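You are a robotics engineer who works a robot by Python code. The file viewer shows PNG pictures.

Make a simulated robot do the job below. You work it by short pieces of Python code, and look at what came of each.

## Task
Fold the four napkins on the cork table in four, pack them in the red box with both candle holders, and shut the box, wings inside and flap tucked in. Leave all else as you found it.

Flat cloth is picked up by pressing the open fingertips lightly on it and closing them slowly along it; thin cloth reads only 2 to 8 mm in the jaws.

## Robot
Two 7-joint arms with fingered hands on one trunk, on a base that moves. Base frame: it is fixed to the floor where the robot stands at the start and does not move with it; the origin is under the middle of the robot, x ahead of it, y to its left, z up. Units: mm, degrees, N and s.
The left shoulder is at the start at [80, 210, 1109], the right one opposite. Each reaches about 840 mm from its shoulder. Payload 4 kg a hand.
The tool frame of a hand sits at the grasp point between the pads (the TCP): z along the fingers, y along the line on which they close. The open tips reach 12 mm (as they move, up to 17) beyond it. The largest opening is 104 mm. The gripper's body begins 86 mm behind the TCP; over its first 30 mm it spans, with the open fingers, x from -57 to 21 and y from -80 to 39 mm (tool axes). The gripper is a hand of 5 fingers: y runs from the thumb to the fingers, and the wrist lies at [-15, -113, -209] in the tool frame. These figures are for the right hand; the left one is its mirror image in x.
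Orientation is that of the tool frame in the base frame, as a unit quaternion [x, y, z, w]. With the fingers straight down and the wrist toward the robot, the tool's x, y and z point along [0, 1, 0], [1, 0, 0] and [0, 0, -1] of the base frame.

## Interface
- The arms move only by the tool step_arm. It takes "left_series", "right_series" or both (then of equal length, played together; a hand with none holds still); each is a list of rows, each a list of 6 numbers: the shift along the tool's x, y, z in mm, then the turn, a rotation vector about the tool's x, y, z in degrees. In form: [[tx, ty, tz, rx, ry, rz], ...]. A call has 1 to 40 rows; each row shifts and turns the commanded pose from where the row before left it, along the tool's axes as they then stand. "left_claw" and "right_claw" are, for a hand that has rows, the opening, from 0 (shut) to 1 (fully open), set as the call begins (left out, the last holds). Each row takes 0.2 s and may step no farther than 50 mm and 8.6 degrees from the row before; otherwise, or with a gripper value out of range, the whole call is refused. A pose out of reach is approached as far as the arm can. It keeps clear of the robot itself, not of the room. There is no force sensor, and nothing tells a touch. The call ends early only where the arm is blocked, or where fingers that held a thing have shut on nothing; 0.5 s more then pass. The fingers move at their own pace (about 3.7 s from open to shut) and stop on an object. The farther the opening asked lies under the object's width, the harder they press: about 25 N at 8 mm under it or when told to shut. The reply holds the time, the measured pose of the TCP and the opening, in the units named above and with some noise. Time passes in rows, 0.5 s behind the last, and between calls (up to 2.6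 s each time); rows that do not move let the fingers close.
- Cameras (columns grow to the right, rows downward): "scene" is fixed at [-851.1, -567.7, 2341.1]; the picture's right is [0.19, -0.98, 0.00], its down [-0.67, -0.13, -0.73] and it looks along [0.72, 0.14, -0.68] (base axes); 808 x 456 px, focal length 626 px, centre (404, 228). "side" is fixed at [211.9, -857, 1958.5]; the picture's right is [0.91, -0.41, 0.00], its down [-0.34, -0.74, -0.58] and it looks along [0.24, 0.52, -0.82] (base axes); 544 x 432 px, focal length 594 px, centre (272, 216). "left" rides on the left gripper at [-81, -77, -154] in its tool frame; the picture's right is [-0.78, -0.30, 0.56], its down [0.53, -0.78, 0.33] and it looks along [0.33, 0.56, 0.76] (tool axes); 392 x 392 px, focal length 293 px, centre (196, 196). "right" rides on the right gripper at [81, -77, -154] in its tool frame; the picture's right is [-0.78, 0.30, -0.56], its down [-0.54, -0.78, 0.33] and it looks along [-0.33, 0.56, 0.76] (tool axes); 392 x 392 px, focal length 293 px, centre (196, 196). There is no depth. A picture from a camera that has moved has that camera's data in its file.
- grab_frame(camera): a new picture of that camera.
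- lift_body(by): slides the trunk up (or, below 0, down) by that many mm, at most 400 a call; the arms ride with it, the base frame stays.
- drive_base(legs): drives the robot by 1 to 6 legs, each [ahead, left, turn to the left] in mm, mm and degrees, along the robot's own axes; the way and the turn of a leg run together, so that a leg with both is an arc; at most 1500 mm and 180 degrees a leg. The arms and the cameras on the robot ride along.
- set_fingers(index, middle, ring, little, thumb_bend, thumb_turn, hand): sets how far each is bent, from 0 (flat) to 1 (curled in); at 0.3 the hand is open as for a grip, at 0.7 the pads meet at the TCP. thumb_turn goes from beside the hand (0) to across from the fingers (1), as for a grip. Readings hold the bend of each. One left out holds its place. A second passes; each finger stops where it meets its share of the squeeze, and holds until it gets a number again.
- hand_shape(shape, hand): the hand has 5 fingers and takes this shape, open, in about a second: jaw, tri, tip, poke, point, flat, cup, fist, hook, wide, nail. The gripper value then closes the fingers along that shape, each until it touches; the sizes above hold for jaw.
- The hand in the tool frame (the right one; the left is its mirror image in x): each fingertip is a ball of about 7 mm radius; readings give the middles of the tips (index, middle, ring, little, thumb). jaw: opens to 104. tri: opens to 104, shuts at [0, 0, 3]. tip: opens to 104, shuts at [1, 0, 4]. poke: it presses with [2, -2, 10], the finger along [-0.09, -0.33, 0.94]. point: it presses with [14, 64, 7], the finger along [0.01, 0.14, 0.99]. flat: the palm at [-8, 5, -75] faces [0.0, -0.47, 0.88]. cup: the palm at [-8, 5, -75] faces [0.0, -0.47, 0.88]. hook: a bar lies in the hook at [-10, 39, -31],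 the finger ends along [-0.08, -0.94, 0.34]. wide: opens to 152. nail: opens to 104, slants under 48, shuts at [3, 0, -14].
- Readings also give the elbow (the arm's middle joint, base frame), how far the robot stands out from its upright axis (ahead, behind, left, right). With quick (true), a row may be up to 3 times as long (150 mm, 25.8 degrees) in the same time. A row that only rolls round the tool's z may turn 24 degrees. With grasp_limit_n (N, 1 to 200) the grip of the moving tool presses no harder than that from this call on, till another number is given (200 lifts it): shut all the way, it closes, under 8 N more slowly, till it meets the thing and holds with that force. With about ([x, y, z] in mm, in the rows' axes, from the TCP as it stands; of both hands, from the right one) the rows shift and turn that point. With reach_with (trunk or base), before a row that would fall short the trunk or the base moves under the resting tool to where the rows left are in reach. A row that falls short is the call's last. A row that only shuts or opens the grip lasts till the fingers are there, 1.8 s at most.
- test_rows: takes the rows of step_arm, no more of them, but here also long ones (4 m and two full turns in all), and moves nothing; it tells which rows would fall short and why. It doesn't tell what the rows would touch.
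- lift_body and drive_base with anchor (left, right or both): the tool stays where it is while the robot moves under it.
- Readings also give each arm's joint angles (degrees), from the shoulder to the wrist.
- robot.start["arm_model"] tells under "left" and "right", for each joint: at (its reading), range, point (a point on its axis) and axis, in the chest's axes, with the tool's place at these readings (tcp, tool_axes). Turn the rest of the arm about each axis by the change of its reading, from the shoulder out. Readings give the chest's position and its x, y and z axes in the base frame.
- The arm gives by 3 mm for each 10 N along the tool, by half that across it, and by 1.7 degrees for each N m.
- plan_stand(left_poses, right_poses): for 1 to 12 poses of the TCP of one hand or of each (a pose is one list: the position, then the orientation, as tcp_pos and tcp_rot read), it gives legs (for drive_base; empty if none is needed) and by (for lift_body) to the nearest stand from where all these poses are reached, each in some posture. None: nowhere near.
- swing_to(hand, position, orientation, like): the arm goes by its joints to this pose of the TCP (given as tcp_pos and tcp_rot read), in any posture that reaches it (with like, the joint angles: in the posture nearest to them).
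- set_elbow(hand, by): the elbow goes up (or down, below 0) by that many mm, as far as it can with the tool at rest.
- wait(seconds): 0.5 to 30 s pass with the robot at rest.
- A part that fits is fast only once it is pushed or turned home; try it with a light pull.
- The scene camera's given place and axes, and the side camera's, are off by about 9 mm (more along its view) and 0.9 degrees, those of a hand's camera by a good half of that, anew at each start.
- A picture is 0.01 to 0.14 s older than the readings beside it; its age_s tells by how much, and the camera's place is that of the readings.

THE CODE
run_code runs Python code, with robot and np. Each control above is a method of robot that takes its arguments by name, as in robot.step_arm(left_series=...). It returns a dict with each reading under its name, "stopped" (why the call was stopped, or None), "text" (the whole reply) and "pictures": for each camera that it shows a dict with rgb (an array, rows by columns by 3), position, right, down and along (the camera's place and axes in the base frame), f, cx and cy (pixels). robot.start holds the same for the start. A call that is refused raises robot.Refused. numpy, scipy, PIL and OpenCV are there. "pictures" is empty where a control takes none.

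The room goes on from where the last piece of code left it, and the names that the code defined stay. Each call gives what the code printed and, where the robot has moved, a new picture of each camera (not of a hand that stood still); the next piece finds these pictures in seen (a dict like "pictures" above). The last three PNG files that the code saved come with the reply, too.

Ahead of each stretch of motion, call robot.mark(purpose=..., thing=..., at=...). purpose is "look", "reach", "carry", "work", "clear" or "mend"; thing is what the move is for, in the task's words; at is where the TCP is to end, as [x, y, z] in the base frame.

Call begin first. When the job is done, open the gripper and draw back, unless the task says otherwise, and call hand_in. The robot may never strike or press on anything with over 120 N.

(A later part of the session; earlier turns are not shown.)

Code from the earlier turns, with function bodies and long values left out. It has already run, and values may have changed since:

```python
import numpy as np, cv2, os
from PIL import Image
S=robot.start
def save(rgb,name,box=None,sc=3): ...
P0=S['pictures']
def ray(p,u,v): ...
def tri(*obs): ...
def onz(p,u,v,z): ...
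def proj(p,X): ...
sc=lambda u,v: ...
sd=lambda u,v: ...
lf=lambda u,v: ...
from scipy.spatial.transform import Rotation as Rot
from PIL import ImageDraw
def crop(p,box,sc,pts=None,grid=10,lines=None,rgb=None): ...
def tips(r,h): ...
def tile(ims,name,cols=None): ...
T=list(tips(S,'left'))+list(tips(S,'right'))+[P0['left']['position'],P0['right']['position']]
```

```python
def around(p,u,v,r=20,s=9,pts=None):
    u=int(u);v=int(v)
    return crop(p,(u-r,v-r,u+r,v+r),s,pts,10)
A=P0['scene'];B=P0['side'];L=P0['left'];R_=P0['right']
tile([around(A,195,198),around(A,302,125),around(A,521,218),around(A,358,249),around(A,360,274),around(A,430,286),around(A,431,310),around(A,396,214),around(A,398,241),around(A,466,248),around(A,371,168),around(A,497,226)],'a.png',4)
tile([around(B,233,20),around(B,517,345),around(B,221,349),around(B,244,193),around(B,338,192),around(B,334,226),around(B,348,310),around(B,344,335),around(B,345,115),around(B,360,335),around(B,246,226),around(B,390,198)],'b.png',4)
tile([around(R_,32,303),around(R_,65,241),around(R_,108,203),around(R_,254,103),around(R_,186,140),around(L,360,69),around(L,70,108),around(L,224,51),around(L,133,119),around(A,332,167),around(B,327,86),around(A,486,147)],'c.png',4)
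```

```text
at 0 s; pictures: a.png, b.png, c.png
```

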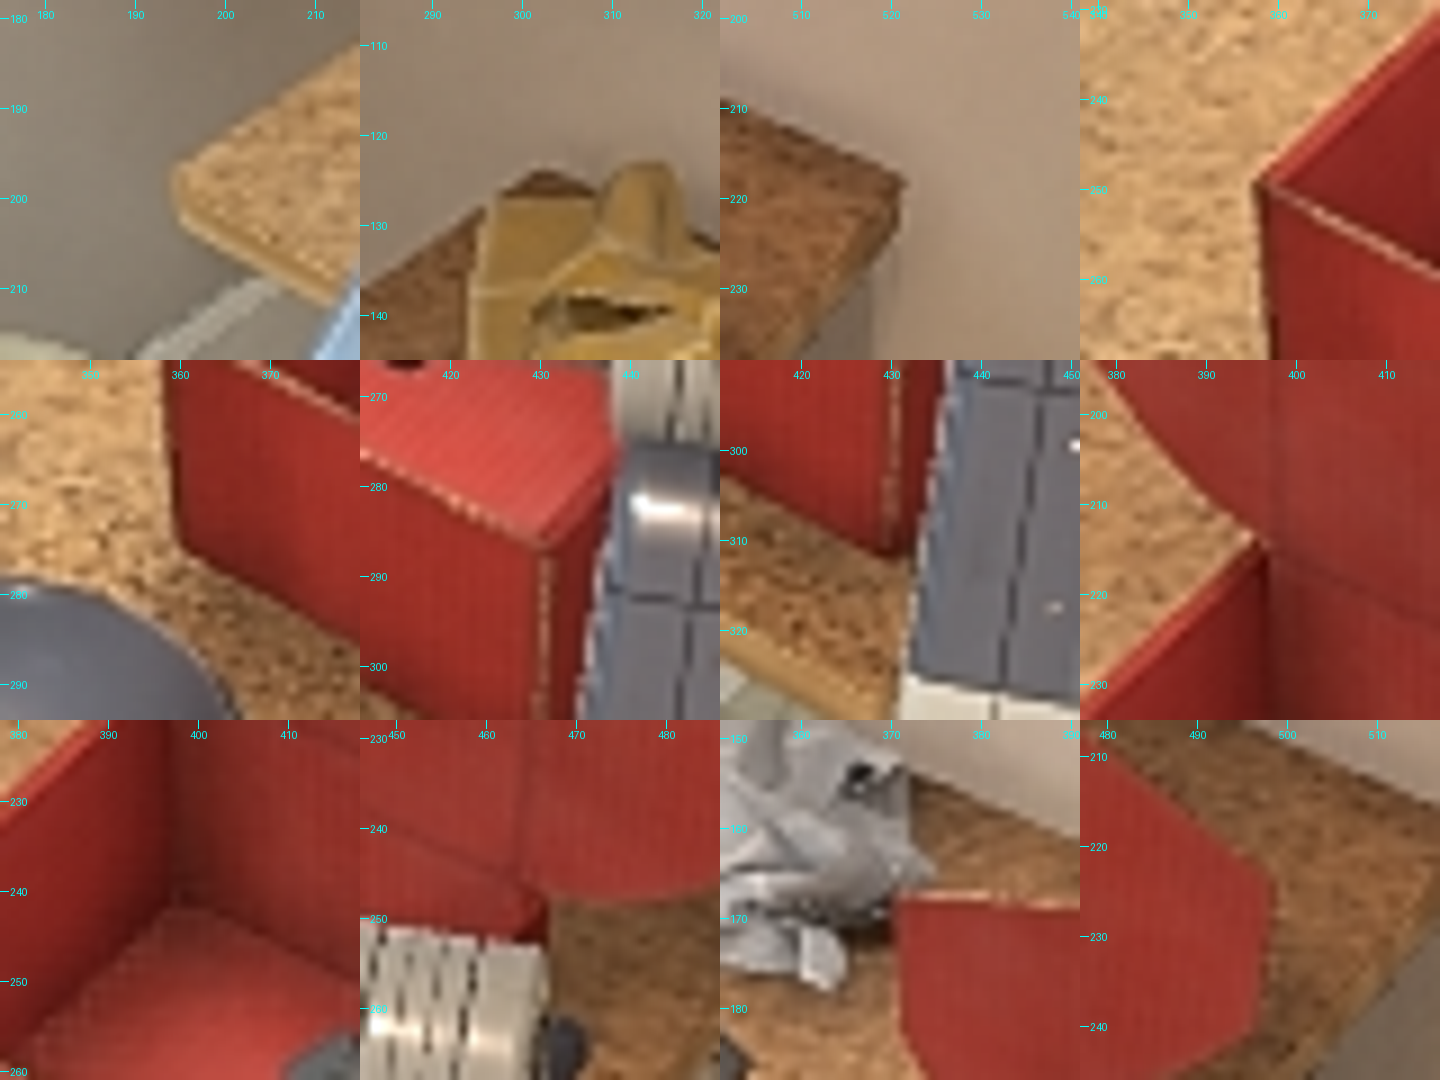

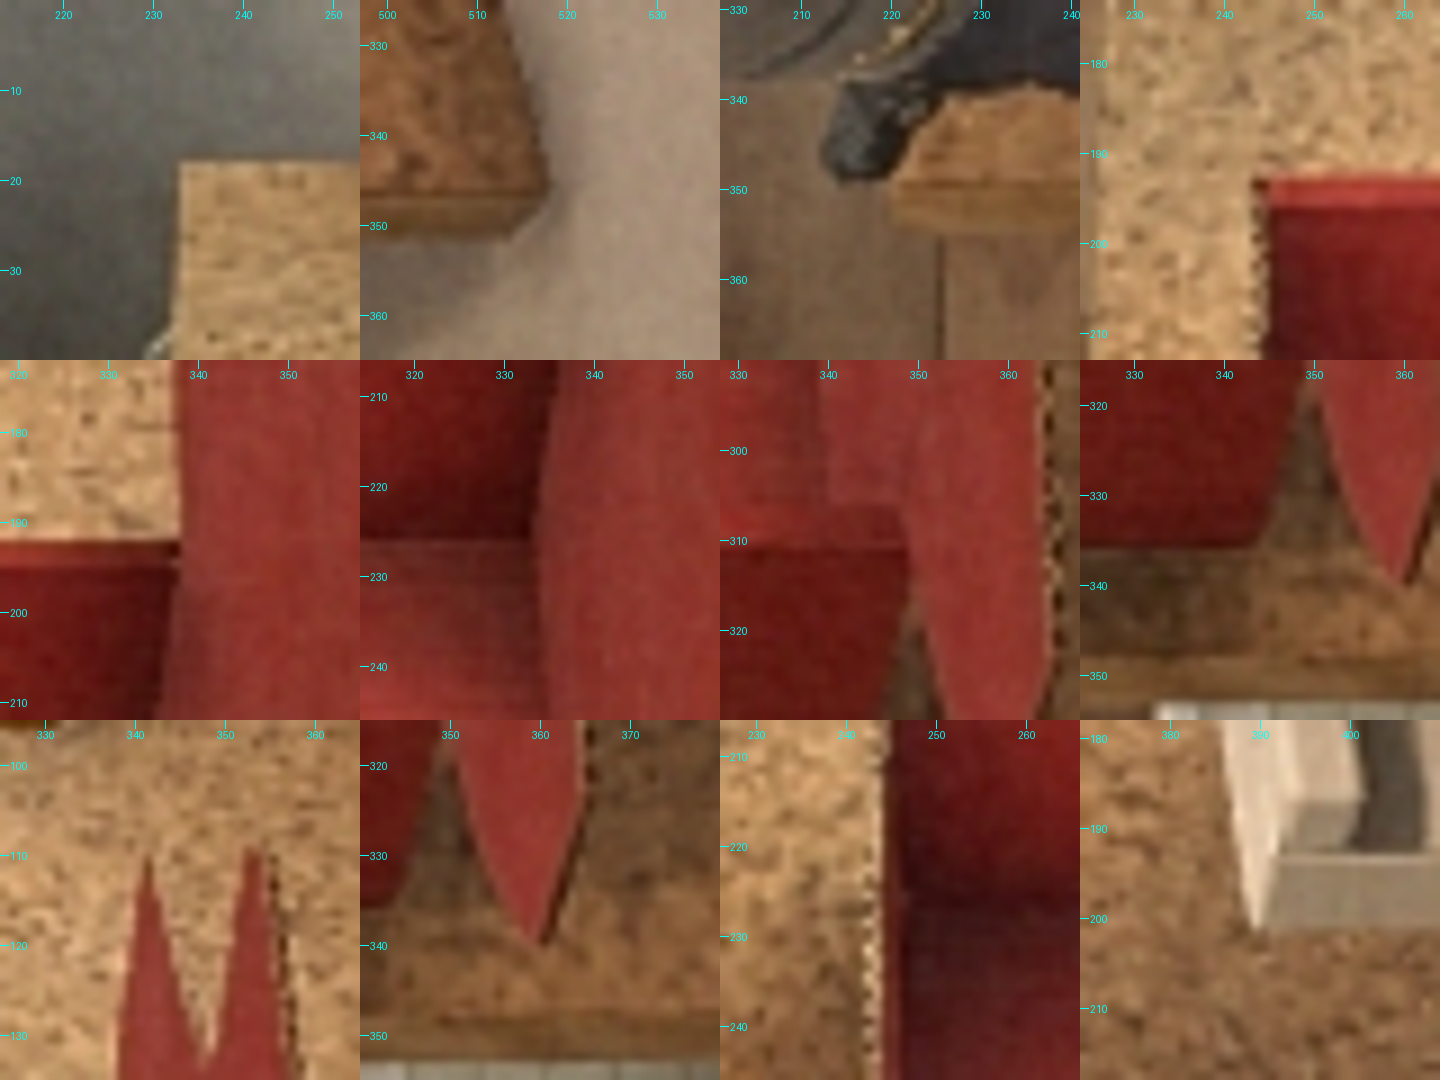

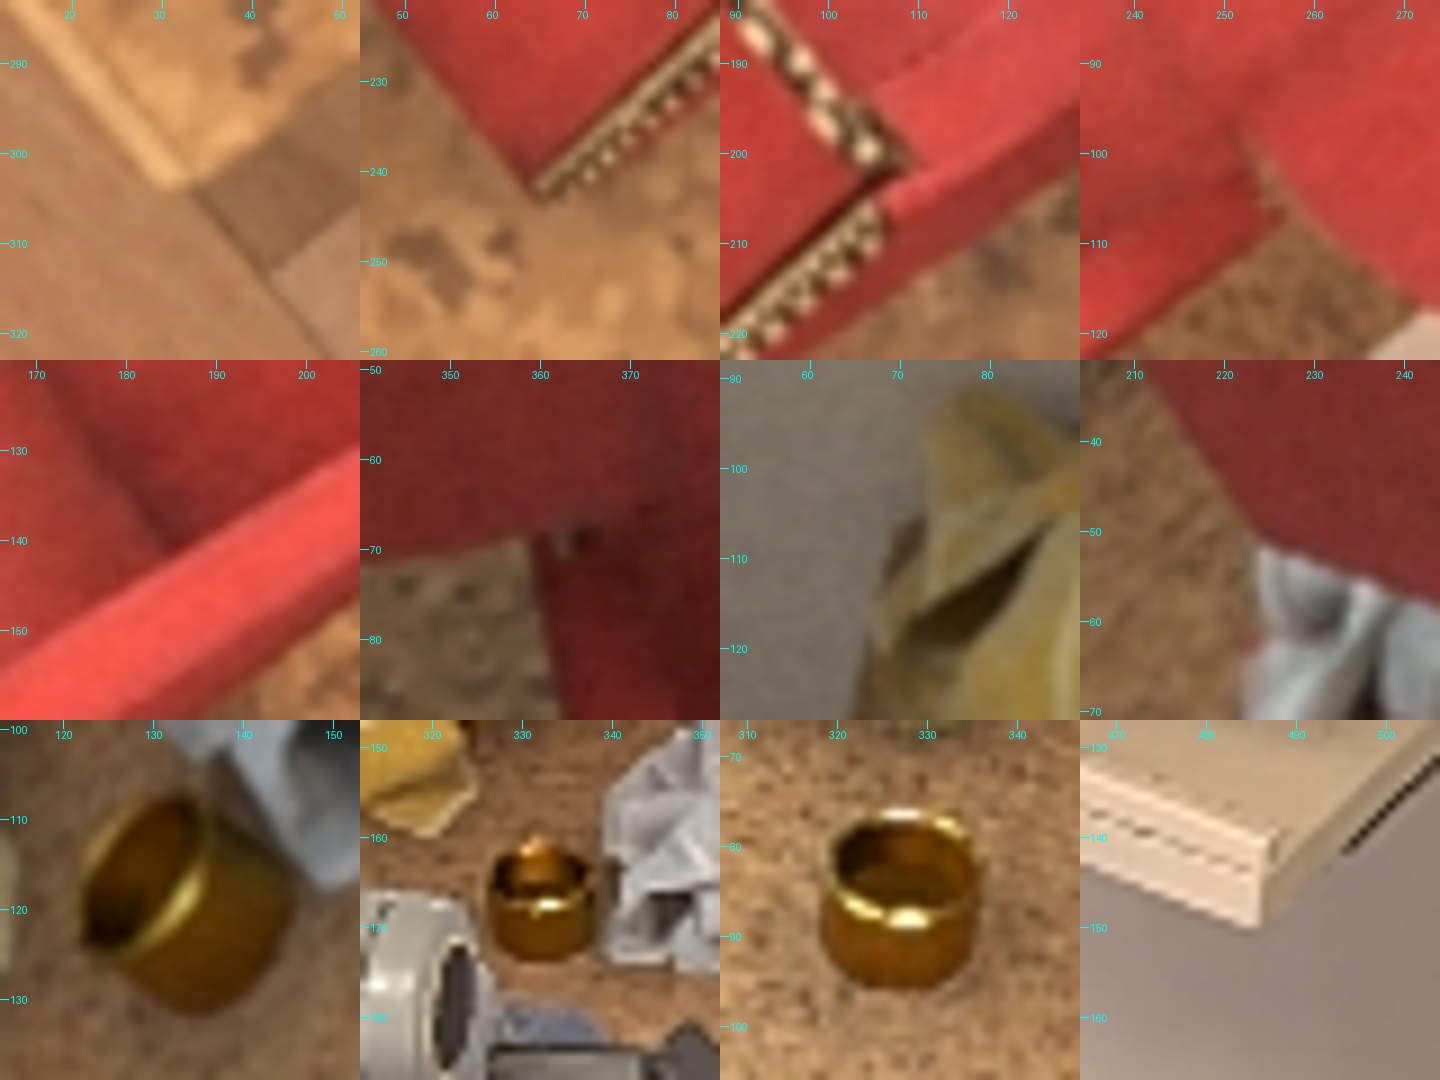

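```python
from scipy.optimize import least_squares
def corr(p,c):
    M=np.array([p['right'],p['down'],p['along']]).T
    U,_,Vt=np.linalg.svd(M);M=U@Vt
    M2=M@Rot.from_rotvec(np.radians(c[3:6])).as_matrix()
    q=dict(p);q['position']=np.array(p['position'])+M@c[:3];q['right'],q['down'],q['along']=M2.T
    return q
names=['scene','side','left','right']
def model(x):
    h,th,u0,u1,v0,v1,bth,bu0,bu1,bv0,bv1,bh=x[24:36]
    def W(u,v,z,t=th):
        c,s=np.cos(np.radians(t)),np.sin(np.radians(t));return np.array([c*u-s*v,s*u+c*v,z])
    return dict(FL=W(u0,v1,h),BL=W(u1,v1,h),BR=W(u1,v0,h),FR=W(u0,v0,h),
      tFL=W(bu0,bv1,h+bh,bth),tBL=W(bu1,bv1,h+bh,bth),tBR=W(bu1,bv0,h+bh,bth),tFR=W(bu0,bv0,h+bh,bth),
      bFL=W(bu0,bv1,h,bth),bBR=W(bu1,bv0,h,bth),bFR=W(bu0,bv0,h,bth),wing=x[36:39],shelf=x[39:42],hold=x[42:45])
tl=tips(S,'left');tr=tips(S,'right')
camL=np.array(P0['left']['position'])-10*P0['left']['along'];camR=np.array(P0['right']['position'])-10*P0['right']['along']
obs=[('scene','FL',193.8,197.3,.5),('scene','BL',302.3,123.7,.5),('scene','BR',522,218,.5),('scene','tFL',357.4,249.2,.6),('scene','bFL',359.5,274.3,.6),('scene','tFR',430.6,286.5,.7),('scene','bFR',430,312.3,.7),('scene','tBL',395.3,213.6,.7),('scene','tBR',467,248.3,.8),('scene','wing',370.7,167.7,.5),('scene','shelf',486,150.2,.5),('scene','hold',332,164,.7),
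('side','FL',233,17.8,.5),('side','BR',518.3,345.8,.5),('side','FR',220,349.3,.8),('side','tFL',243.2,192.5,.6),('side','tBR',349.5,310.7,1),('side','bBR',343.5,335.7,.6),('side','wing',341.5,109.5,.7),('side','shelf',389.7,201.5,.5),
('right','FR',33.8,302.6,1),('right','bFR',65,243.5,1.5),('right','tFR',108,204,2),('right','tBR',256.5,107.5,1.5),
('left','tBL',358.8,68,2),('left','wing',223.8,51.3,.7),('left','BL',69,107.5,1.5),('left','hold',129.3,115.8,1),
('side',tl[4],225.8,132.5,.8),('side',tl[0],278.8,117.3,.8),('side',tr[4],216,344.8,.8),('scene',tl[4],327.8,221.2,.7),('scene',tl[0],339.6,197,.8),('scene',camL,348.8,186,1.5),('scene',camR,415.2,261,1.5),('side',camR,174.7,261.7,2),
('left',tl[0],183.5,180.5,1.5),('left',tl[1],167,192.5,1.5),('left',tl[2],148.2,201,1.5),('left',tl[4],235,351.5,3),('right',tr[0],211.5,175,1.5),('right',tr[1],229,188,1.5),('right',tr[2],249,197.5,1.5),('right',tr[4],157,358,3)]
def res(x):
    cams={n:corr(P0[n],x[6*i:6*i+6]) for i,n in enumerate(names)};M=model(x);r=[]
    for c,k,u,v,s in obs:
        X=M[k] if isinstance(k,str) else k
        r+=list((proj(cams[c],X)-[u,v])/s)
    for i in range(4):
        f=1 if i<2 else .55
        r+=list(x[6*i:6*i+6]/(f*np.array([5,5,8,.55,.55,.55])))
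    return np.array(r)
x0=np.r_[np.zeros(24),885,-24.4,430,1010,-260,750,-24.4,490,690,-220,40,105,670,-167,1146,650,-400,1400,970,80,910]
sol=least_squares(res,x0);x=sol.x
np.set_printoptions(suppress=True,precision=2,linewidth=160)
print(x[:24].reshape(4,6));print(x[24:36]);print(x[36:].reshape(-1,3));print(sol.cost, np.sqrt(np.diag(np.linalg.inv(sol.jac.T@sol.jac)))[24:36])
for o,r in zip(obs,res(x)[:2*len(obs)].reshape(-1,2)):print(o[0],o[1],(r*o[4]).round(1))
CAL={n:x[6*i:6*i+6].copy() for i,n in enumerate(names)}
```

```text
[[ -1.55   3.63  30.28  -0.47  -0.76  -0.05]
 [ 17.52   0.94  28.28  -0.4   -0.33   0.53]
 [ -7.68  -2.35 -11.81   0.22   0.39  -1.77]
 [ -1.85   1.15  10.16  -0.31  -0.28  -0.22]]
[ 814.73  -23.95  449.27 1042.47 -226.81  821.13  -24.26  498.11  700.92 -197.12   76.52  123.41]
[[ 716.11 -121.06 1043.72]
 [ 559.22 -495.79 1307.46]
 [ 893.8    65.84  930.41]]
438.0908601666057 [2.4  0.14 1.1  2.58 1.74 4.48 0.22 1.08 1.55 2.41 2.6  1.9 ]
scene FL [ 0.1 -0.5]
scene BL [-0.2 -0.9]
scene BR [-0.3 -0.4]
scene tFL [ 0.5 -1.7]
scene bFL [0.6 0.1]
scene tFR [ 0.2 -0.6]
scene bFR [-0.   0.4]
scene tBL [ 1.2 -1.6]
scene tBR [ 0.3 -2.4]
scene wing [-1.   7.2]
scene shelf [0.  0.1]
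scene hold [ 0.9 -0.6]
side FL [-0.2 -0.1]
side BR [-0.3 -0.3]
side FR [-0.5  0.9]
side tFL [ 0.2 -0.9]
side tBR [ 1.  -1.8]
side bBR [1.  0.3]
side wing [-0.4  8.5]
side shelf [ 0. -0.]
right FR [0.4 0.1]
right bFR [-1.2  0.8]
right tFR [-2.5  2.1]
right tBR [-1.1  2.4]
left tBL [ 6.3 15. ]
left wing [-6.  -3.8]
left BL [6.7 0.5]
left hold [-0.2  1. ]
side [ 489.6   -41.9  1039.68] [-0.8 -4.3]
side [ 606.29  -47.39 1037.81] [-1.  -4.2]
side [ 308.1  -440.37  966.28] [ 1.5 -0.6]
scene [ 489.6   -41.9  1039.68] [-1.3 -2.5]
scene [ 606.29  -47.39 1037.81] [-0.7 -2.1]
scene [ 465.76 -127.34 1203.82] [-0.9 -0.9]
scene [ 284.15 -356.83 1130.41] [ 1.1 -0.3]
side [ 284.15 -356.83 1130.41] [-0.   1.8]
left [ 606.29  -47.39 1037.81] [6.1 4.9]
left [ 607.49  -30.89 1037.53] [6.5 2.5]
left [ 608.7   -13.8  1041.36] [6.2 1.9]
left [ 489.6   -41.9  1039.68] [-0.9 -7.1]
right [ 424.98 -434.05  964.59] [ 1.1 -0.7]
right [ 425.72 -450.75  963.26] [-0.3 -1. ]
right [ 426.08 -468.13  967.34] [0.4 0.1]
right [ 308.1  -440.37  966.28] [ 2.8 -5.4]
at 0 s; pictures: none, as the robot has not moved
```

```python
obs=[o for o in obs if not(o[0]=='left' and isinstance(o[1],str) and o[1]=='wing')]
sol=least_squares(res,x0,loss='soft_l1');x=sol.x
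print(x[:24].reshape(4,6));print(x[24:36]);print(x[36:].reshape(-1,3));print(sol.cost, np.sqrt(np.diag(np.linalg.inv(sol.jac.T@sol.jac)))[24:36])
for o,r in zip(obs,res(x)[:2*len(obs)].reshape(-1,2)):print(o[0],o[1],(r*o[4]).round(1))
CAL={n:x[6*i:6*i+6].copy() for i,n in enumerate(names)}
```

```text
[[ 0.32  8.89  2.95 -0.07 -0.8  -0.24]
 [ 9.44 -1.39  8.15 -0.23  0.14 -0.07]
 [-1.63 -0.33  1.68  0.01 -0.18  0.06]
 [-1.88  1.66 13.87 -0.02 -0.05 -0.1 ]]
[ 819.74  -23.74  451.6  1055.05 -227.97  832.72  -23.74  499.64  703.34 -202.02   76.74  119.08]
[[ 712.18 -125.56 1090.11]
 [ 557.87 -497.98 1322.06]
 [1033.72  123.48  831.2 ]]
15.223223572504695 [2.79 0.17 1.3  3.2  2.02 5.47 0.25 1.33 1.87 2.68 2.94 2.21]
scene FL [-0.  -0.2]
scene BL [ 0.1 -0.1]
scene BR [-0.4 -0.4]
scene tFL [-0.  -0.4]
scene bFL [-0.   0.2]
scene tFR [0.3 0.4]
scene bFR [0.1 0.3]
scene tBL [0.  0.1]
scene tBR [-0.3 -1. ]
scene wing [0.1 0.2]
scene shelf [-0. -0.]
scene hold [ 0.1 -0.1]
side FL [-0.1  0.1]
side BR [-0.1  0.2]
side FR [-0.5 -0.1]
side tFL [0.3 0. ]
side tBR [ 0.4 -0.7]
side bBR [-0.1  0.1]
side wing [ 0.  -0.3]
side shelf [-0.  0.]
right FR [ 0.3 -0.1]
right bFR [0.1 0. ]
right tFR [-0.7  0.7]
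right tBR [-0.4 -0.1]
left tBL [0.3 0.5]
left BL [-0.5 -0.2]
left hold [-0.   0.1]
side [ 489.6   -41.9  1039.68] [-0.1 -0.5]
side [ 606.29  -47.39 1037.81] [-1.1  0.3]
side [ 308.1  -440.37  966.28] [ 1.  -0.5]
scene [ 489.6   -41.9  1039.68] [-0.2 -0. ]
scene [ 606.29  -47.39 1037.81] [0.3 0.8]
scene [ 465.76 -127.34 1203.82] [0. 2.]
scene [ 284.15 -356.83 1130.41] [0.6 1.5]
side [ 284.15 -356.83 1130.41] [1.7 2.9]
left [ 606.29  -47.39 1037.81] [0.3 0.6]
left [ 607.49  -30.89 1037.53] [ 0.3 -0.6]
left [ 608.7   -13.8  1041.36] [-0.6 -0.1]
left [ 489.6   -41.9  1039.68] [-0.8 -0.7]
right [ 424.98 -434.05  964.59] [ 0.1 -0.3]
right [ 425.72 -450.75  963.26] [-0.9 -0.3]
right [ 426.08 -468.13  967.34] [0.1 0.8]
right [ 308.1  -440.37  966.28] [ 0.9 -0.2]
at 0 s; pictures: none, as the robot has not moved
```

```python
TH=-23.74; H=820.
RT=Rot.from_euler('z',TH,degrees=True)
def T2B(p): return RT.apply(np.array(p,float))
def B2T(p): return RT.inv().apply(np.array(p,float))
def cam(p,n):
    # corrected camera, expressed in the table frame
    q=corr(p,CAL[n])
    for k in ['position','right','down','along']: q[k]=B2T(q[k])
    q['name']=n
    return q
def cams(d): return {n:cam(p,n) for n,p in d.items()}
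def topview(c,ur=(420,1080),vr=(-260,860),z=None,s=1.3,grid=50,pts=None,lines=None,raw=False):
    z=H if z is None else z
    W=int((vr[1]-vr[0])*s);Hh=int((ur[1]-ur[0])*s)
    vv=vr[1]-(np.arange(W)+.5)/s;uu=ur[1]-(np.arange(Hh)+.5)/s
    V,U=np.meshgrid(vv,uu);X=np.stack([U,V,np.full_like(U,z)],-1)
    q=proj(c,X).astype(np.float32)-.5
    q[((X-c['position'])@c['along'])<1]=-100
    im=cv2.remap(c['rgb'],q[...,0],q[...,1],cv2.INTER_CUBIC)
    if raw: return im
    im=Image.fromarray(im);d=ImageDraw.Draw(im,'RGBA')
    if grid:
        for v in range(int(np.ceil(vr[0]/grid))*grid,int(vr[1]),grid):
            xx=(vr[1]-v)*s;d.line([(xx,0),(xx,Hh)],fill=(0,255,255,50));d.text((xx+2,2),str(v),fill=(0,255,255,255))
        for u in range(int(np.ceil(ur[0]/grid))*grid,int(ur[1]),grid):
            yy=(ur[1]-u)*s;d.line([(0,yy),(W,yy)],fill=(0,255,255,50));d.text((2,yy+2),str(u),fill=(0,255,255,255))
    if pts is not None:
        for p in pts:
            xx=(vr[1]-p[1])*s;yy=(ur[1]-p[0])*s;d.ellipse([xx-3,yy-3,xx+3,yy+3],outline=(255,0,255,255))
    if lines is not None:
        for L in lines: d.line([((vr[1]-p[1])*s,(ur[1]-p[0])*s) for p in L],fill=(255,0,255,255))
    return im
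C=cams(P0)
topview(C['scene']).save('a.png');topview(C['side']).save('b.png');topview(C['left']).save('c.png')
print('oven panel foot',onz(C['side'],588/3,517/3,0))
print('counter corner',tri((C['scene'],302/2.2,462/2.2),(C['side'],500/3,0/3)))
print('handle end',tri((C['scene'],298/2.2,577/2.2),(C['side'],433/3,134/3)))
print('low shelf',tri((C['scene'],1025/2.2,830/2.2),(C['side'],1013/3,1400/3)))
print('low shelf back',onz(C['scene'],1103/2.2,738/2.2,300),onz(C['scene'],1103/2.2,738/2.2,400),onz(C['scene'],1103/2.2,738/2.2,200))
print('shelf',B2T(x[39:42]))
print('holders',onz(C['scene'],332,164,855),onz(C['left'],129.3,115.8,855),onz(C['side'],327.3,82.3,855))
print('tcp',B2T(S['left_tcp_pos']),B2T(S['right_tcp_pos']))
```

```text
oven panel foot [251.8 899.2   0. ]
counter corner (array([253.5, 880.7, 861.6]), [9.9, 9.9])
handle end (array([161. , 851.3, 704.8]), [1.4, 1.4])
low shelf (array([ 732.3, -280. ,  214.1]), [44.4, 44.4])
low shelf back [ 928.3 -274.   300. ] [ 855.4 -303.1  400. ] [1001.2 -245.   200. ]
shelf [ 711.15 -231.25 1322.06]
holders [873.1 507.1 855. ] [869.8 499.8 855. ] [714.3 508.6 855. ]
tcp [ 519.13  182.32 1041.5 ] [ 512.99 -255.06  967.6 ]
at 0 s; pictures: a.png, b.png, c.png
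```

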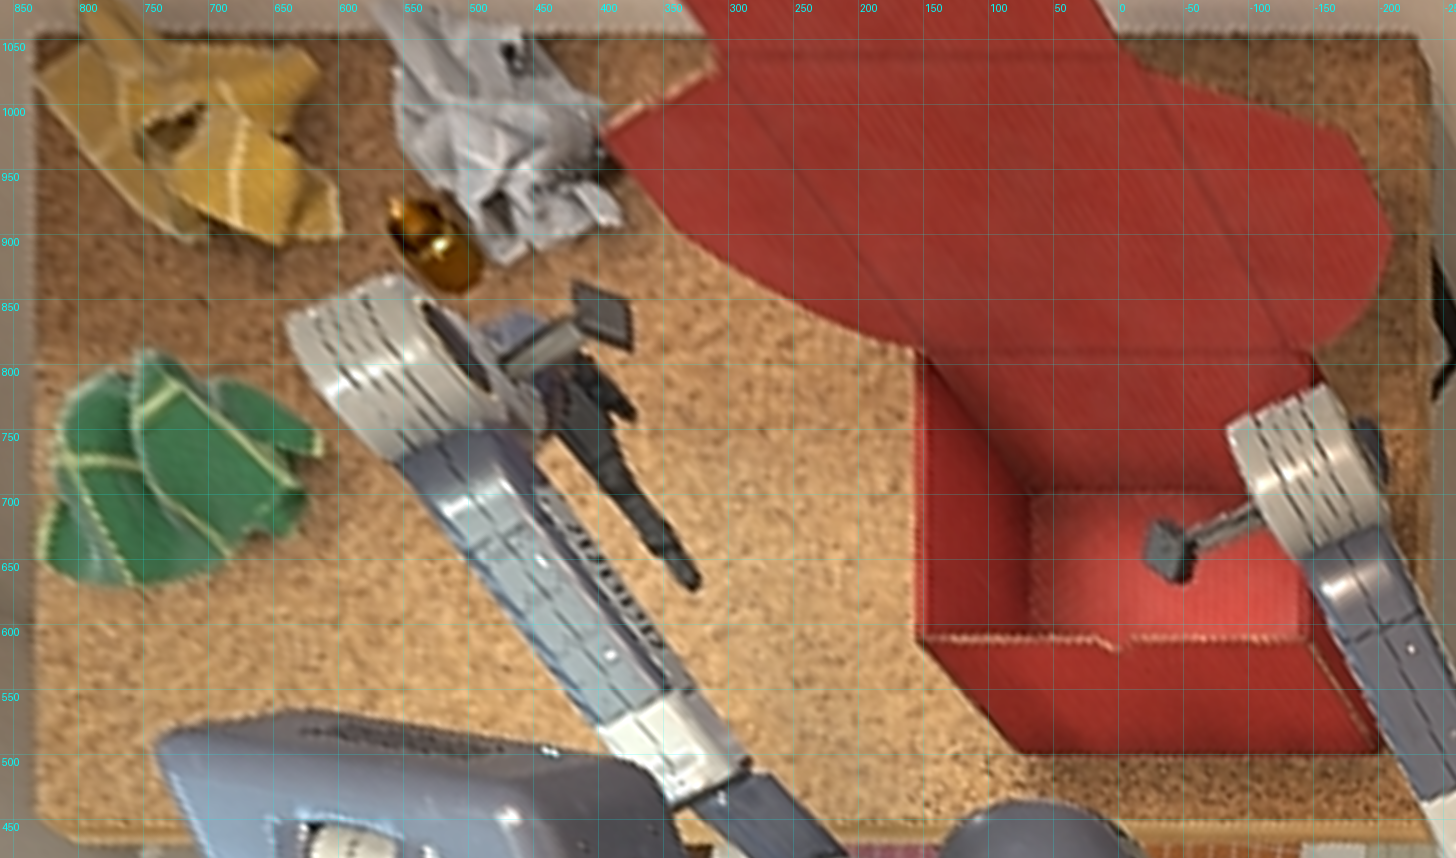

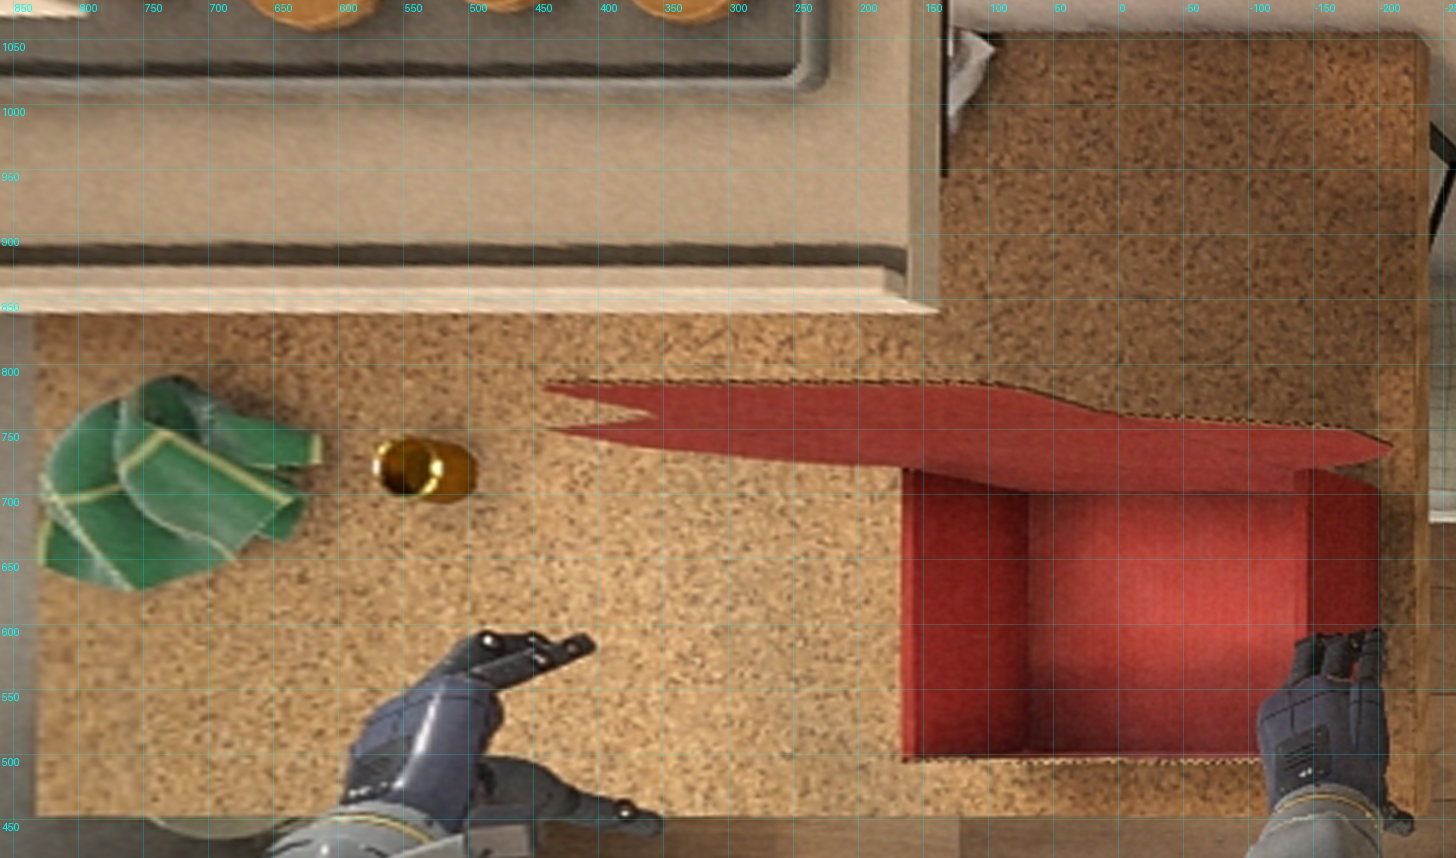

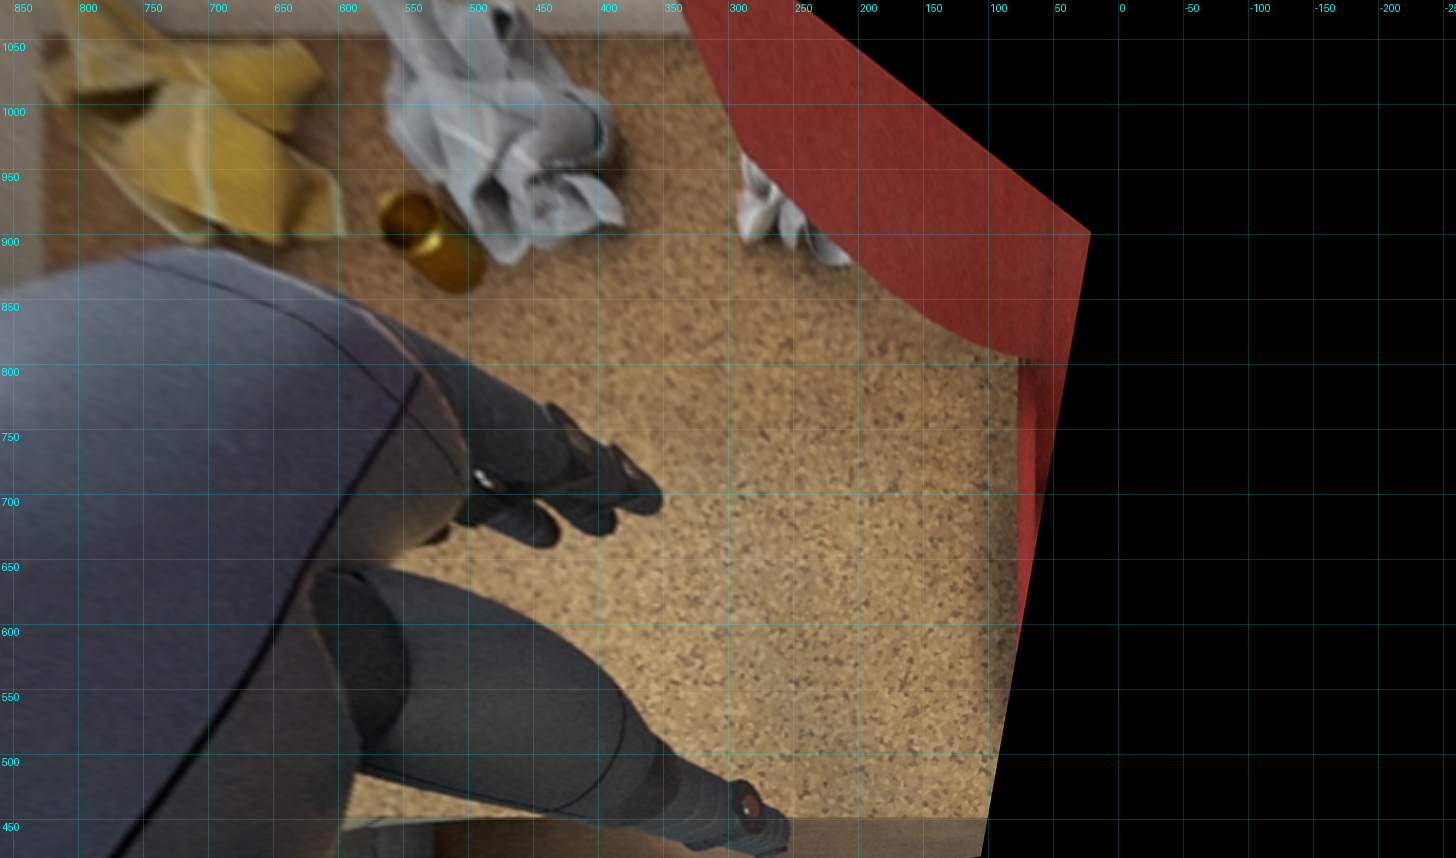

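```python
import time
from scipy.spatial.transform import Slerp
from scipy.interpolate import PchipInterpolator
R0=Rot.from_matrix(np.array([[0,1,0],[1,0,0],[0,0,-1]]).T)
def ori(yaw=0,tilt=0,roll=0):
    # table frame. yaw: to the left; tilt>0: tips point forward (wrist lower); roll about the hand's forward line (>0: tips point to the left)
    return Rot.from_euler('z',yaw,degrees=True)*Rot.from_euler('x',roll,degrees=True)*Rot.from_euler('y',-tilt,degrees=True)*R0
def unori(R):
    a=(R*R0.inv()).as_euler('ZXY',degrees=True);return np.array([a[0],-a[2],a[1]])
ST={'r':S}
def pose(h,r=None):
    r=r or ST['r'];return B2T(r[h+'_tcp_pos']),RT.inv()*Rot.from_quat(r[h+'_tcp_rot'])
def tipsT(h,r=None): return B2T(tips(r or ST['r'],h))
AM=S['arm_model']
def fk(h,q):
    m=AM[h];R=Rot.identity();t=np.zeros(3);pts=[];axs=[]
    for i in range(7):
        p=R.apply(m['point'][i])+t;a=R.apply(m['axis'][i]);a/=np.linalg.norm(a);pts.append(p);axs.append(a)
        Q=Rot.from_rotvec(a*np.radians(q[i]-m['at'][i]));R=Q*R;t=Q.apply(t-p)+p
    return R.apply(m['tcp'])+t,R*Rot.from_matrix(np.array(m['tool_axes']).T),np.array(pts),np.array(axs)
def chest(r=None):
    r=r or ST['r'];return B2T(r['chest position']),RT.inv()*Rot.from_matrix(np.array(r['chest axes']).T)
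def handcaps(h,p,R,ft=None,w=104):
    s=1 if h=='right' else -1
    if ft is None:
        g=w/2+7;ft=np.array([[6*s,g,5],[-11*s,g,5],[-28*s,g,1],[-43*s,g,-16],[0,-g,3]])
    m=np.array([s,1,1]);caps=[]
    kn=np.array([[10,30,-68],[-10,32,-70],[-29,28,-72],[-47,20,-76]])*m
    for k,t in zip(kn,ft[:4]):
        mid=(k+t)/2+np.array([0,max(0,(60-t[1]))*0.28,0]);caps+= [(k,mid,10),(mid,t,8)]
    for k,x in zip(kn,[4,-9,-22,-35]):caps.append((k,np.array([x,-45,-130])*m,16))
    tb=np.array([-2,-30,-85])*m;tm=(tb+ft[4])/2+np.array([0,-max(0,60+ft[4][1])*0.3,0])
    caps+=[(tb,tb+[0,0,15],23),(tb,tm,13),(tm,ft[4],9)]
    caps+=[(np.array([-15,-65,-148])*m,np.array([-15,-113,-209])*m,36),(np.array([-30,-113,-209])*m,np.array([0,-113,-209])*m,43)]
    caps+=[(np.array([84,-82,-162])*m,np.array([84,-82,-162])*m,19),(np.array([84,-82,-162])*m,np.array([10,-75,-165])*m,7)]
    return [(R.apply(a)+p,R.apply(b)+p,r) for a,b,r in caps]
def drawcaps(c,caps,box,sc):
    im=crop(c,box,sc,grid=0);d=ImageDraw.Draw(im)
    for a,b,r in caps:
        for t in np.linspace(0,1,4):
            X=a+(b-a)*t;u,v=(proj(c,X)-box[:2])*sc;rr=r*c['f']/((X-c['position'])@c['along'])*sc
            d.ellipse([u-rr,v-rr,u+rr,v+rr],outline=(0,255,0))
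    return im
caps=[]
for h in ['left','right']: caps+=handcaps(h,*pose(h),np.array(S[h+'_fingertips']))
tile([drawcaps(C['side'],caps,(150,20,300,150),5),drawcaps(C['side'],caps,(140,240,300,370),5),drawcaps(C['scene'],caps,(270,140,400,240),6),drawcaps(C['scene'],caps,(390,230,500,330),6)],'a.png',2)
print(unori(pose('left')[1]),unori(pose('right')[1]))
r=robot.test_rows(left_series=[[0,0,-50,0,0,0]]);print(r['text'])
```

```text
[23.74 -0.08  0.08] [23.9  -0.08 -0.24]
every row is in reach
left fingertips at the last pose, as now bent (base frame): [[606.0, -47.0, 1089.0], [607.0, -30.0, 1088.0], [608.0, -13.0, 1092.0], [605.0, 2.0, 1111.0], [489.0, -41.0, 1090.0]]
at 0 s; pictures: scene, side, a.png
```

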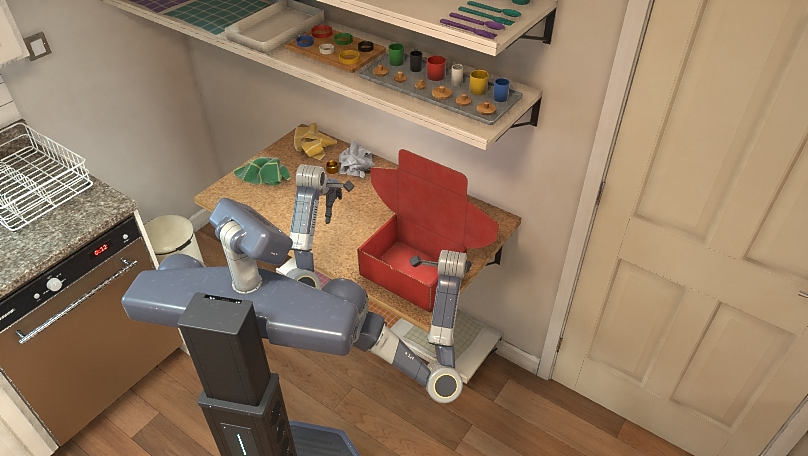

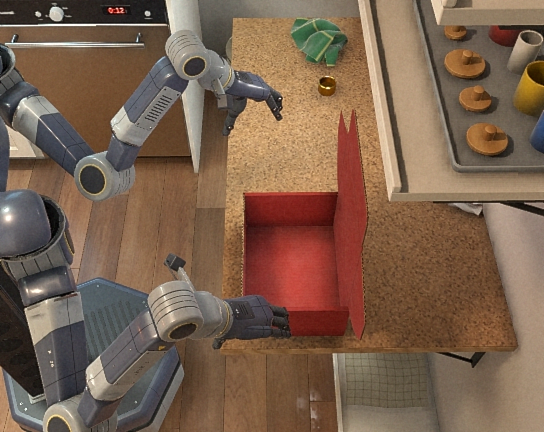

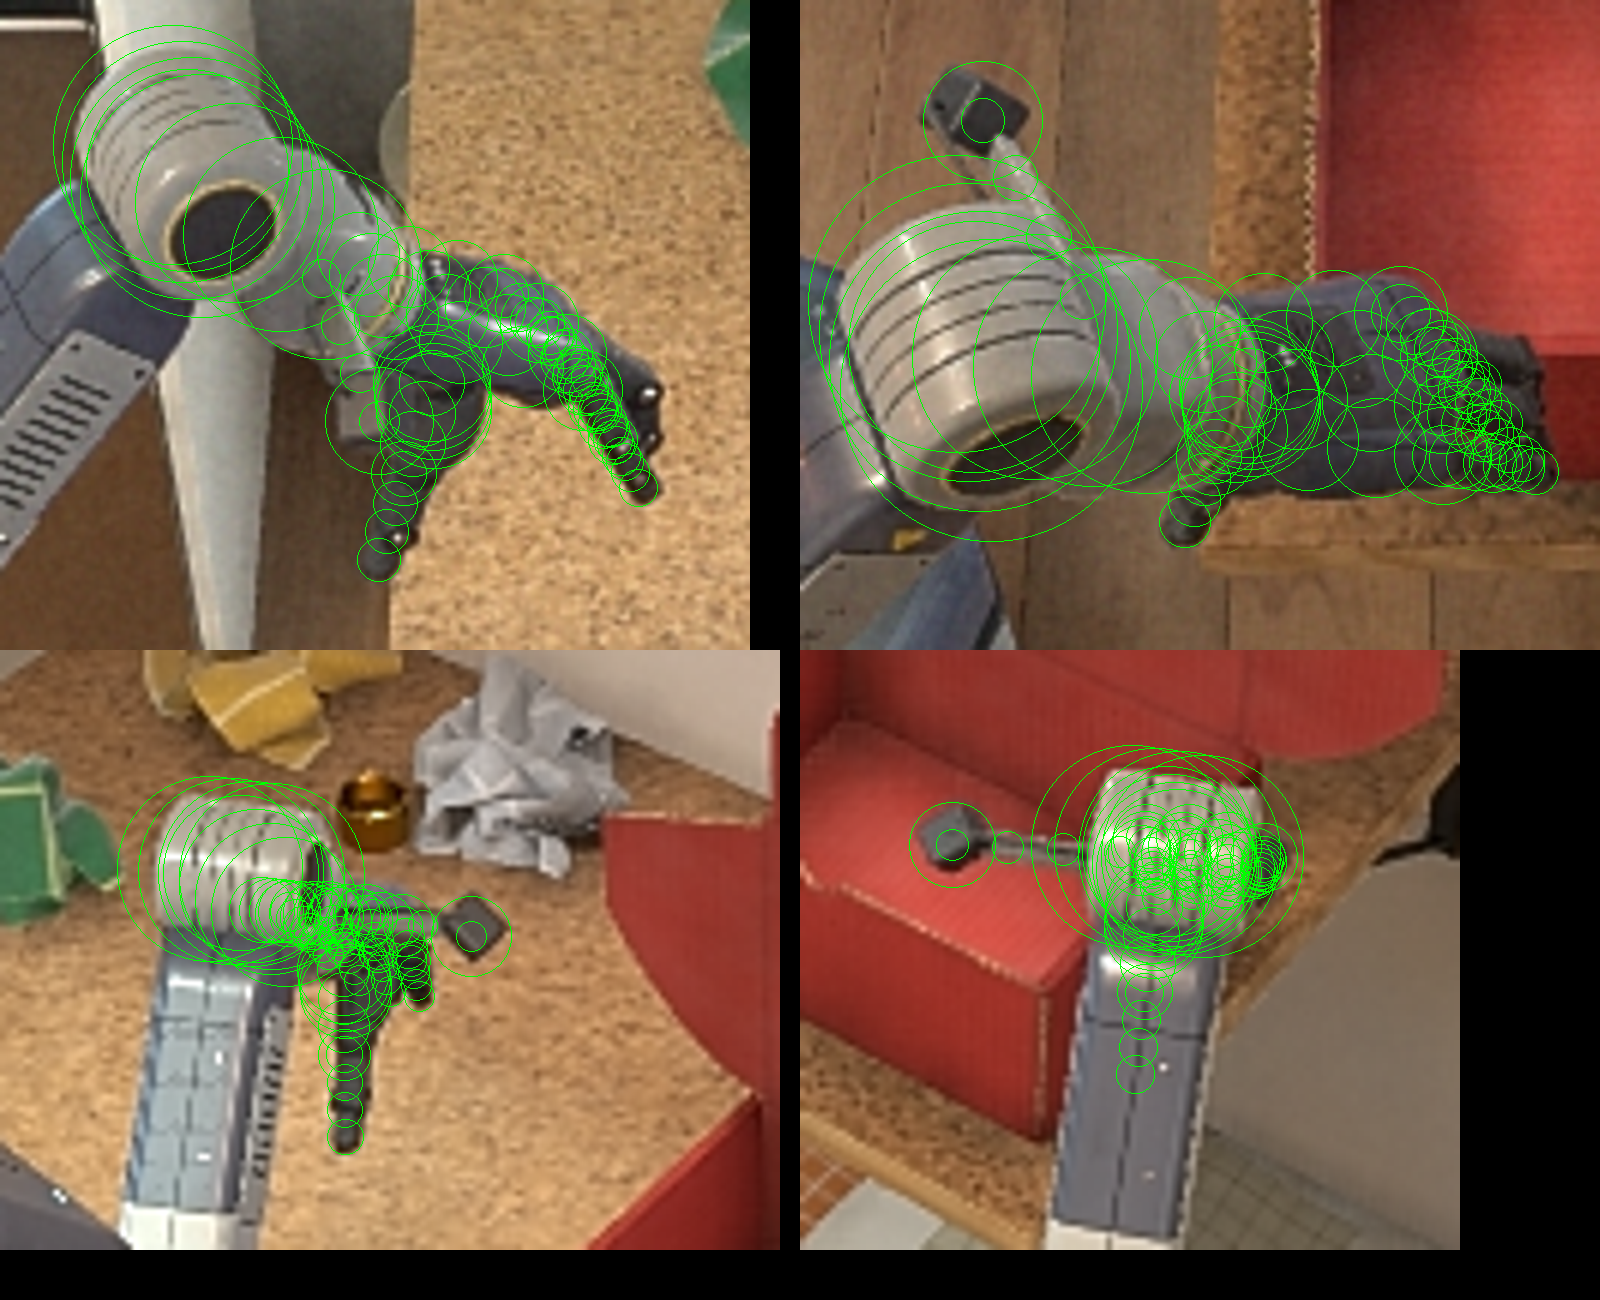

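```python
CMD={h:pose(h) for h in ['left','right']}
LOG=[]
def status(r=None):
    r=r or ST['r']
    b=r['robot x, y, heading'];cp,_=chest(r)
    print('t=%.1f stopped=%s base'%(r['clock'],r['stopped']),B2T([b[0],b[1],0])[:2].round(0),'hd %.1f chest z %.0f'%(b[2]-TH,cp[2]))
    for h in ['left','right']:
        p,R=pose(h,r)
        print(' ',h,p.round(1),unori(R).round(1),'w',r[h+'_grip_width'],'err',(p-CMD[h][0]).round(1),'elb',B2T(r[h+'_elbow']).round(0),'q',np.round(r[h+'_joint angles']).astype(int))
def upd(r,reset=False):
    ST['r']=r;LOG.append(r)
    if reset:
        for h in CMD: CMD[h]=pose(h)
    return r
def densify(wps,blend):
    # wps: list of (pos,R); returns function of s in [0,n]
    n=len(wps)-1;P=np.array([w[0] for w in wps],float)
    sl=Slerp(np.arange(n+1),Rot.concatenate([w[1] for w in wps]))
    lin=lambda s:P[min(int(s),n-1)]+(P[min(int(s),n-1)+1]-P[min(int(s),n-1)])*(s-min(int(s),n-1))
    def f(s):
        k=int(round(s))
        if 0<k<n:
            a,b=blend[k]
            if k-a<s<k+b:
                t=(s-(k-a))/(2*a) if s<k else .5+(s-k)/(2*b)
                p=(1-t)**2*lin(k-a)+2*t*(1-t)*P[k]+t*t*lin(k+b)
                return p,sl(s)
        return lin(s),sl(min(max(s,0),n))
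    return f
def plan(paths,step=40,rstep=7,blend=40,nmin=1,ease=True):
    W={h:[CMD[h]]+[(np.array(p,float),R) for p,R in w] for h,w in paths.items()}
    n=len(next(iter(W.values())))-1
    seg=[max(max(np.linalg.norm(w[i+1][0]-w[i][0]) for w in W.values()),1e-6) for i in range(n)]
    bl={k:(min(.5,blend/seg[k-1])+1e-9,min(.5,blend/seg[k])+1e-9) for k in range(1,n)}
    F={h:densify(w,bl) for h,w in W.items()}
    ss=np.linspace(0,n,60*n+1);D={h:[f(s) for s in ss] for h,f in F.items()}
    stp=step if np.iterable(step) else [step]*n
    cost=[0]
    for i in range(len(ss)-1):
        st=np.interp(ss[i],np.repeat(np.arange(n),2)+np.tile([.15,.85],n),np.repeat(stp,2))
        cost.append(cost[-1]+1e-9+max(max(np.linalg.norm(d[i+1][0]-d[i][0])/st,np.degrees((d[i][1].inv()*d[i+1][1]).magnitude())/rstep) for d in D.values()))
    tot=cost[-1];N=max(nmin,int(np.ceil(tot+(1.6 if ease and tot>1.5 else 0))))
    w=np.ones(N)
    if ease and N>=4: w[0]=.45;w[-1]=.35;w[-2]=.8;w[1]=.85
    cs=np.cumsum(w)/w.sum()*tot;sk=np.interp(cs,cost,ss);sk[-1]=n
    return {h:[f(s) for s in sk] for h,f in F.items()}
def torows(h,poses,start=None):
    p,R=start or CMD[h];rows=[]
    for q,Q in poses:
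        rows.append([round(float(a),3) for a in np.r_[R.inv().apply(q-p),np.degrees((R.inv()*Q).as_rotvec())]]);p,R=q,Q
    return rows
def test(PL):
    r=robot.test_rows(**{h+'_series':torows(h,ps)[:40] for h,ps in PL.items()});print('TEST:',r['text'].split('\n')[0] if r['text'].startswith('every') else r['text']);return r['text'].startswith('every')
def run(PL,claw=None,quiet=False,**kw):
    N=len(next(iter(PL.values())))
    for i in range(0,N,40):
        a={h+'_series':torows(h,ps[i:i+40]) for h,ps in PL.items()}
        for h,c in (claw or {}).items(): a[h+'_claw']=float(c)
        r=upd(robot.step_arm(**a,**kw))
        for h,ps in PL.items(): CMD[h]=ps[i:i+40][-1]
        if r['stopped']:
            print('STOPPED',r['stopped']);status()
            for h in PL: CMD[h]=pose(h)
            return r
    if not quiet: status()
    return r
def go(claw=None,step=40,rstep=7,blend=40,nmin=1,quiet=False,check=True,kw={},**paths):
    PL=plan(paths,step,rstep,blend,nmin)
    if check and not test(PL): raise RuntimeError('not in reach')
    return run(PL,claw,quiet,**kw)
def mark(purpose,thing,p): robot.mark(purpose=purpose,thing=thing,at=[round(float(a)) for a in T2B(p)])
def base(r=None):
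    b=(r or ST['r'])['robot x, y, heading'];return B2T([b[0],b[1],0])[:2],b[2]-TH
def leg_to(u,v,hd=0):
    # one arc-free estimate: displacement in the robot's present axes
    p,a=base();d=Rot.from_euler('z',-a,degrees=True).apply([u-p[0],v-p[1],0]);return [float(d[0]),float(d[1]),float(hd-a)]
robot.mark(purpose='reach',thing='candle holder',at=[round(float(a)) for a in T2B([872,503,840])])
go(left=[(B2T([380,300,1030]),ori(23.74))])
r=upd(robot.lift_body(by=100),True);status()
print(r['text'])
```

```text
TEST: every row is in reach
t=3.4 stopped=None base [-1. -3.] hd 24.0 chest z 1109
  left [ 226.6  428.1 1029.9] [23.7 -0.2  0. ] w 103.7 err [-0.4  0.5 -0.1] elb [ 271.  147. 1179.] q [ -36  105   62  123  -80 -104  -86]
  right [ 512.9 -255.3  967.7] [23.9 -0.2 -0.2] w 103.7 err [-0.1 -0.3  0.1] elb [ 235. -407.  955.] q [  93   62  -47  111   72 -100   -2]
t=5.2 stopped=None base [-1. -3.] hd 24.0 chest z 1210
  left [ 226.4  428.4 1129.5] [23.7 -0.2  0. ] w 103.7 err [0. 0. 0.] elb [ 271.  147. 1280.] q [ -36  105   62  124  -80 -104  -86]
  right [ 513.3 -254.7 1066.7] [23.9 -0.2 -0.2] w 103.7 err [0. 0. 0.] elb [ 233. -406. 1055.] q [  93   61  -48  111   71 -100   -2]
clock: 5.2
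left_tcp_pos: [379.7, 301.0, 1129.5]
left_tcp_rot: [0.707, 0.707, -0.001, -0.001]
left_grip_width: 103.7
left_shape: jaw
left_bend: [0.3, 0.3, 0.3, 0.3, 0.3, 0.97]
left_fingertips: [[-5.3, 57.7, 3.6], [11.2, 58.9, 3.9], [28.3, 60.1, 0.1], [42.9, 56.7, -18.5], [0.2, -59.0, 1.9]]
left_joint angles: [-35.5, 105.2, 62.4, 123.5, -80.4, -103.6, -85.9]
left_elbow: [307.0, 26.0, 1280.0]
right_tcp_pos: [367.3, -439.8, 1066.7]
right_tcp_rot: [0.706, 0.708, -0.002, 0.0]
right_grip_width: 103.7
right_shape: jaw
right_bend: [0.3, 0.3, 0.3, 0.3, 0.3, 0.97]
right_fingertips: [[5.8, 58.1, 2.9], [-10.9, 58.8, 4.3], [-28.3, 59.1, 0.3], [-42.3, 57.5, -18.8], [-0.2, -58.8, 1.4]]
right_joint angles: [93.3, 61.4, -47.5, 111.4, 71.4, -99.7, -1.5]
right_elbow: [50.0, -466.0, 1055.0]
trunk travel left (down, up): [-584.0, 256.0]
robot x, y, heading: [-2.3, -2.1, 0.3]
stands out: [460.0, 270.0, 360.0, 540.0]
chest position: [2.4, -1.5, 1210.2]
chest axes: [[1.0, 0.0, -0.002], [0.0, 1.0, 0.0013], [0.002, -0.0013, 1.0]]
at 5 s; pictures: scene, right, left, side
```

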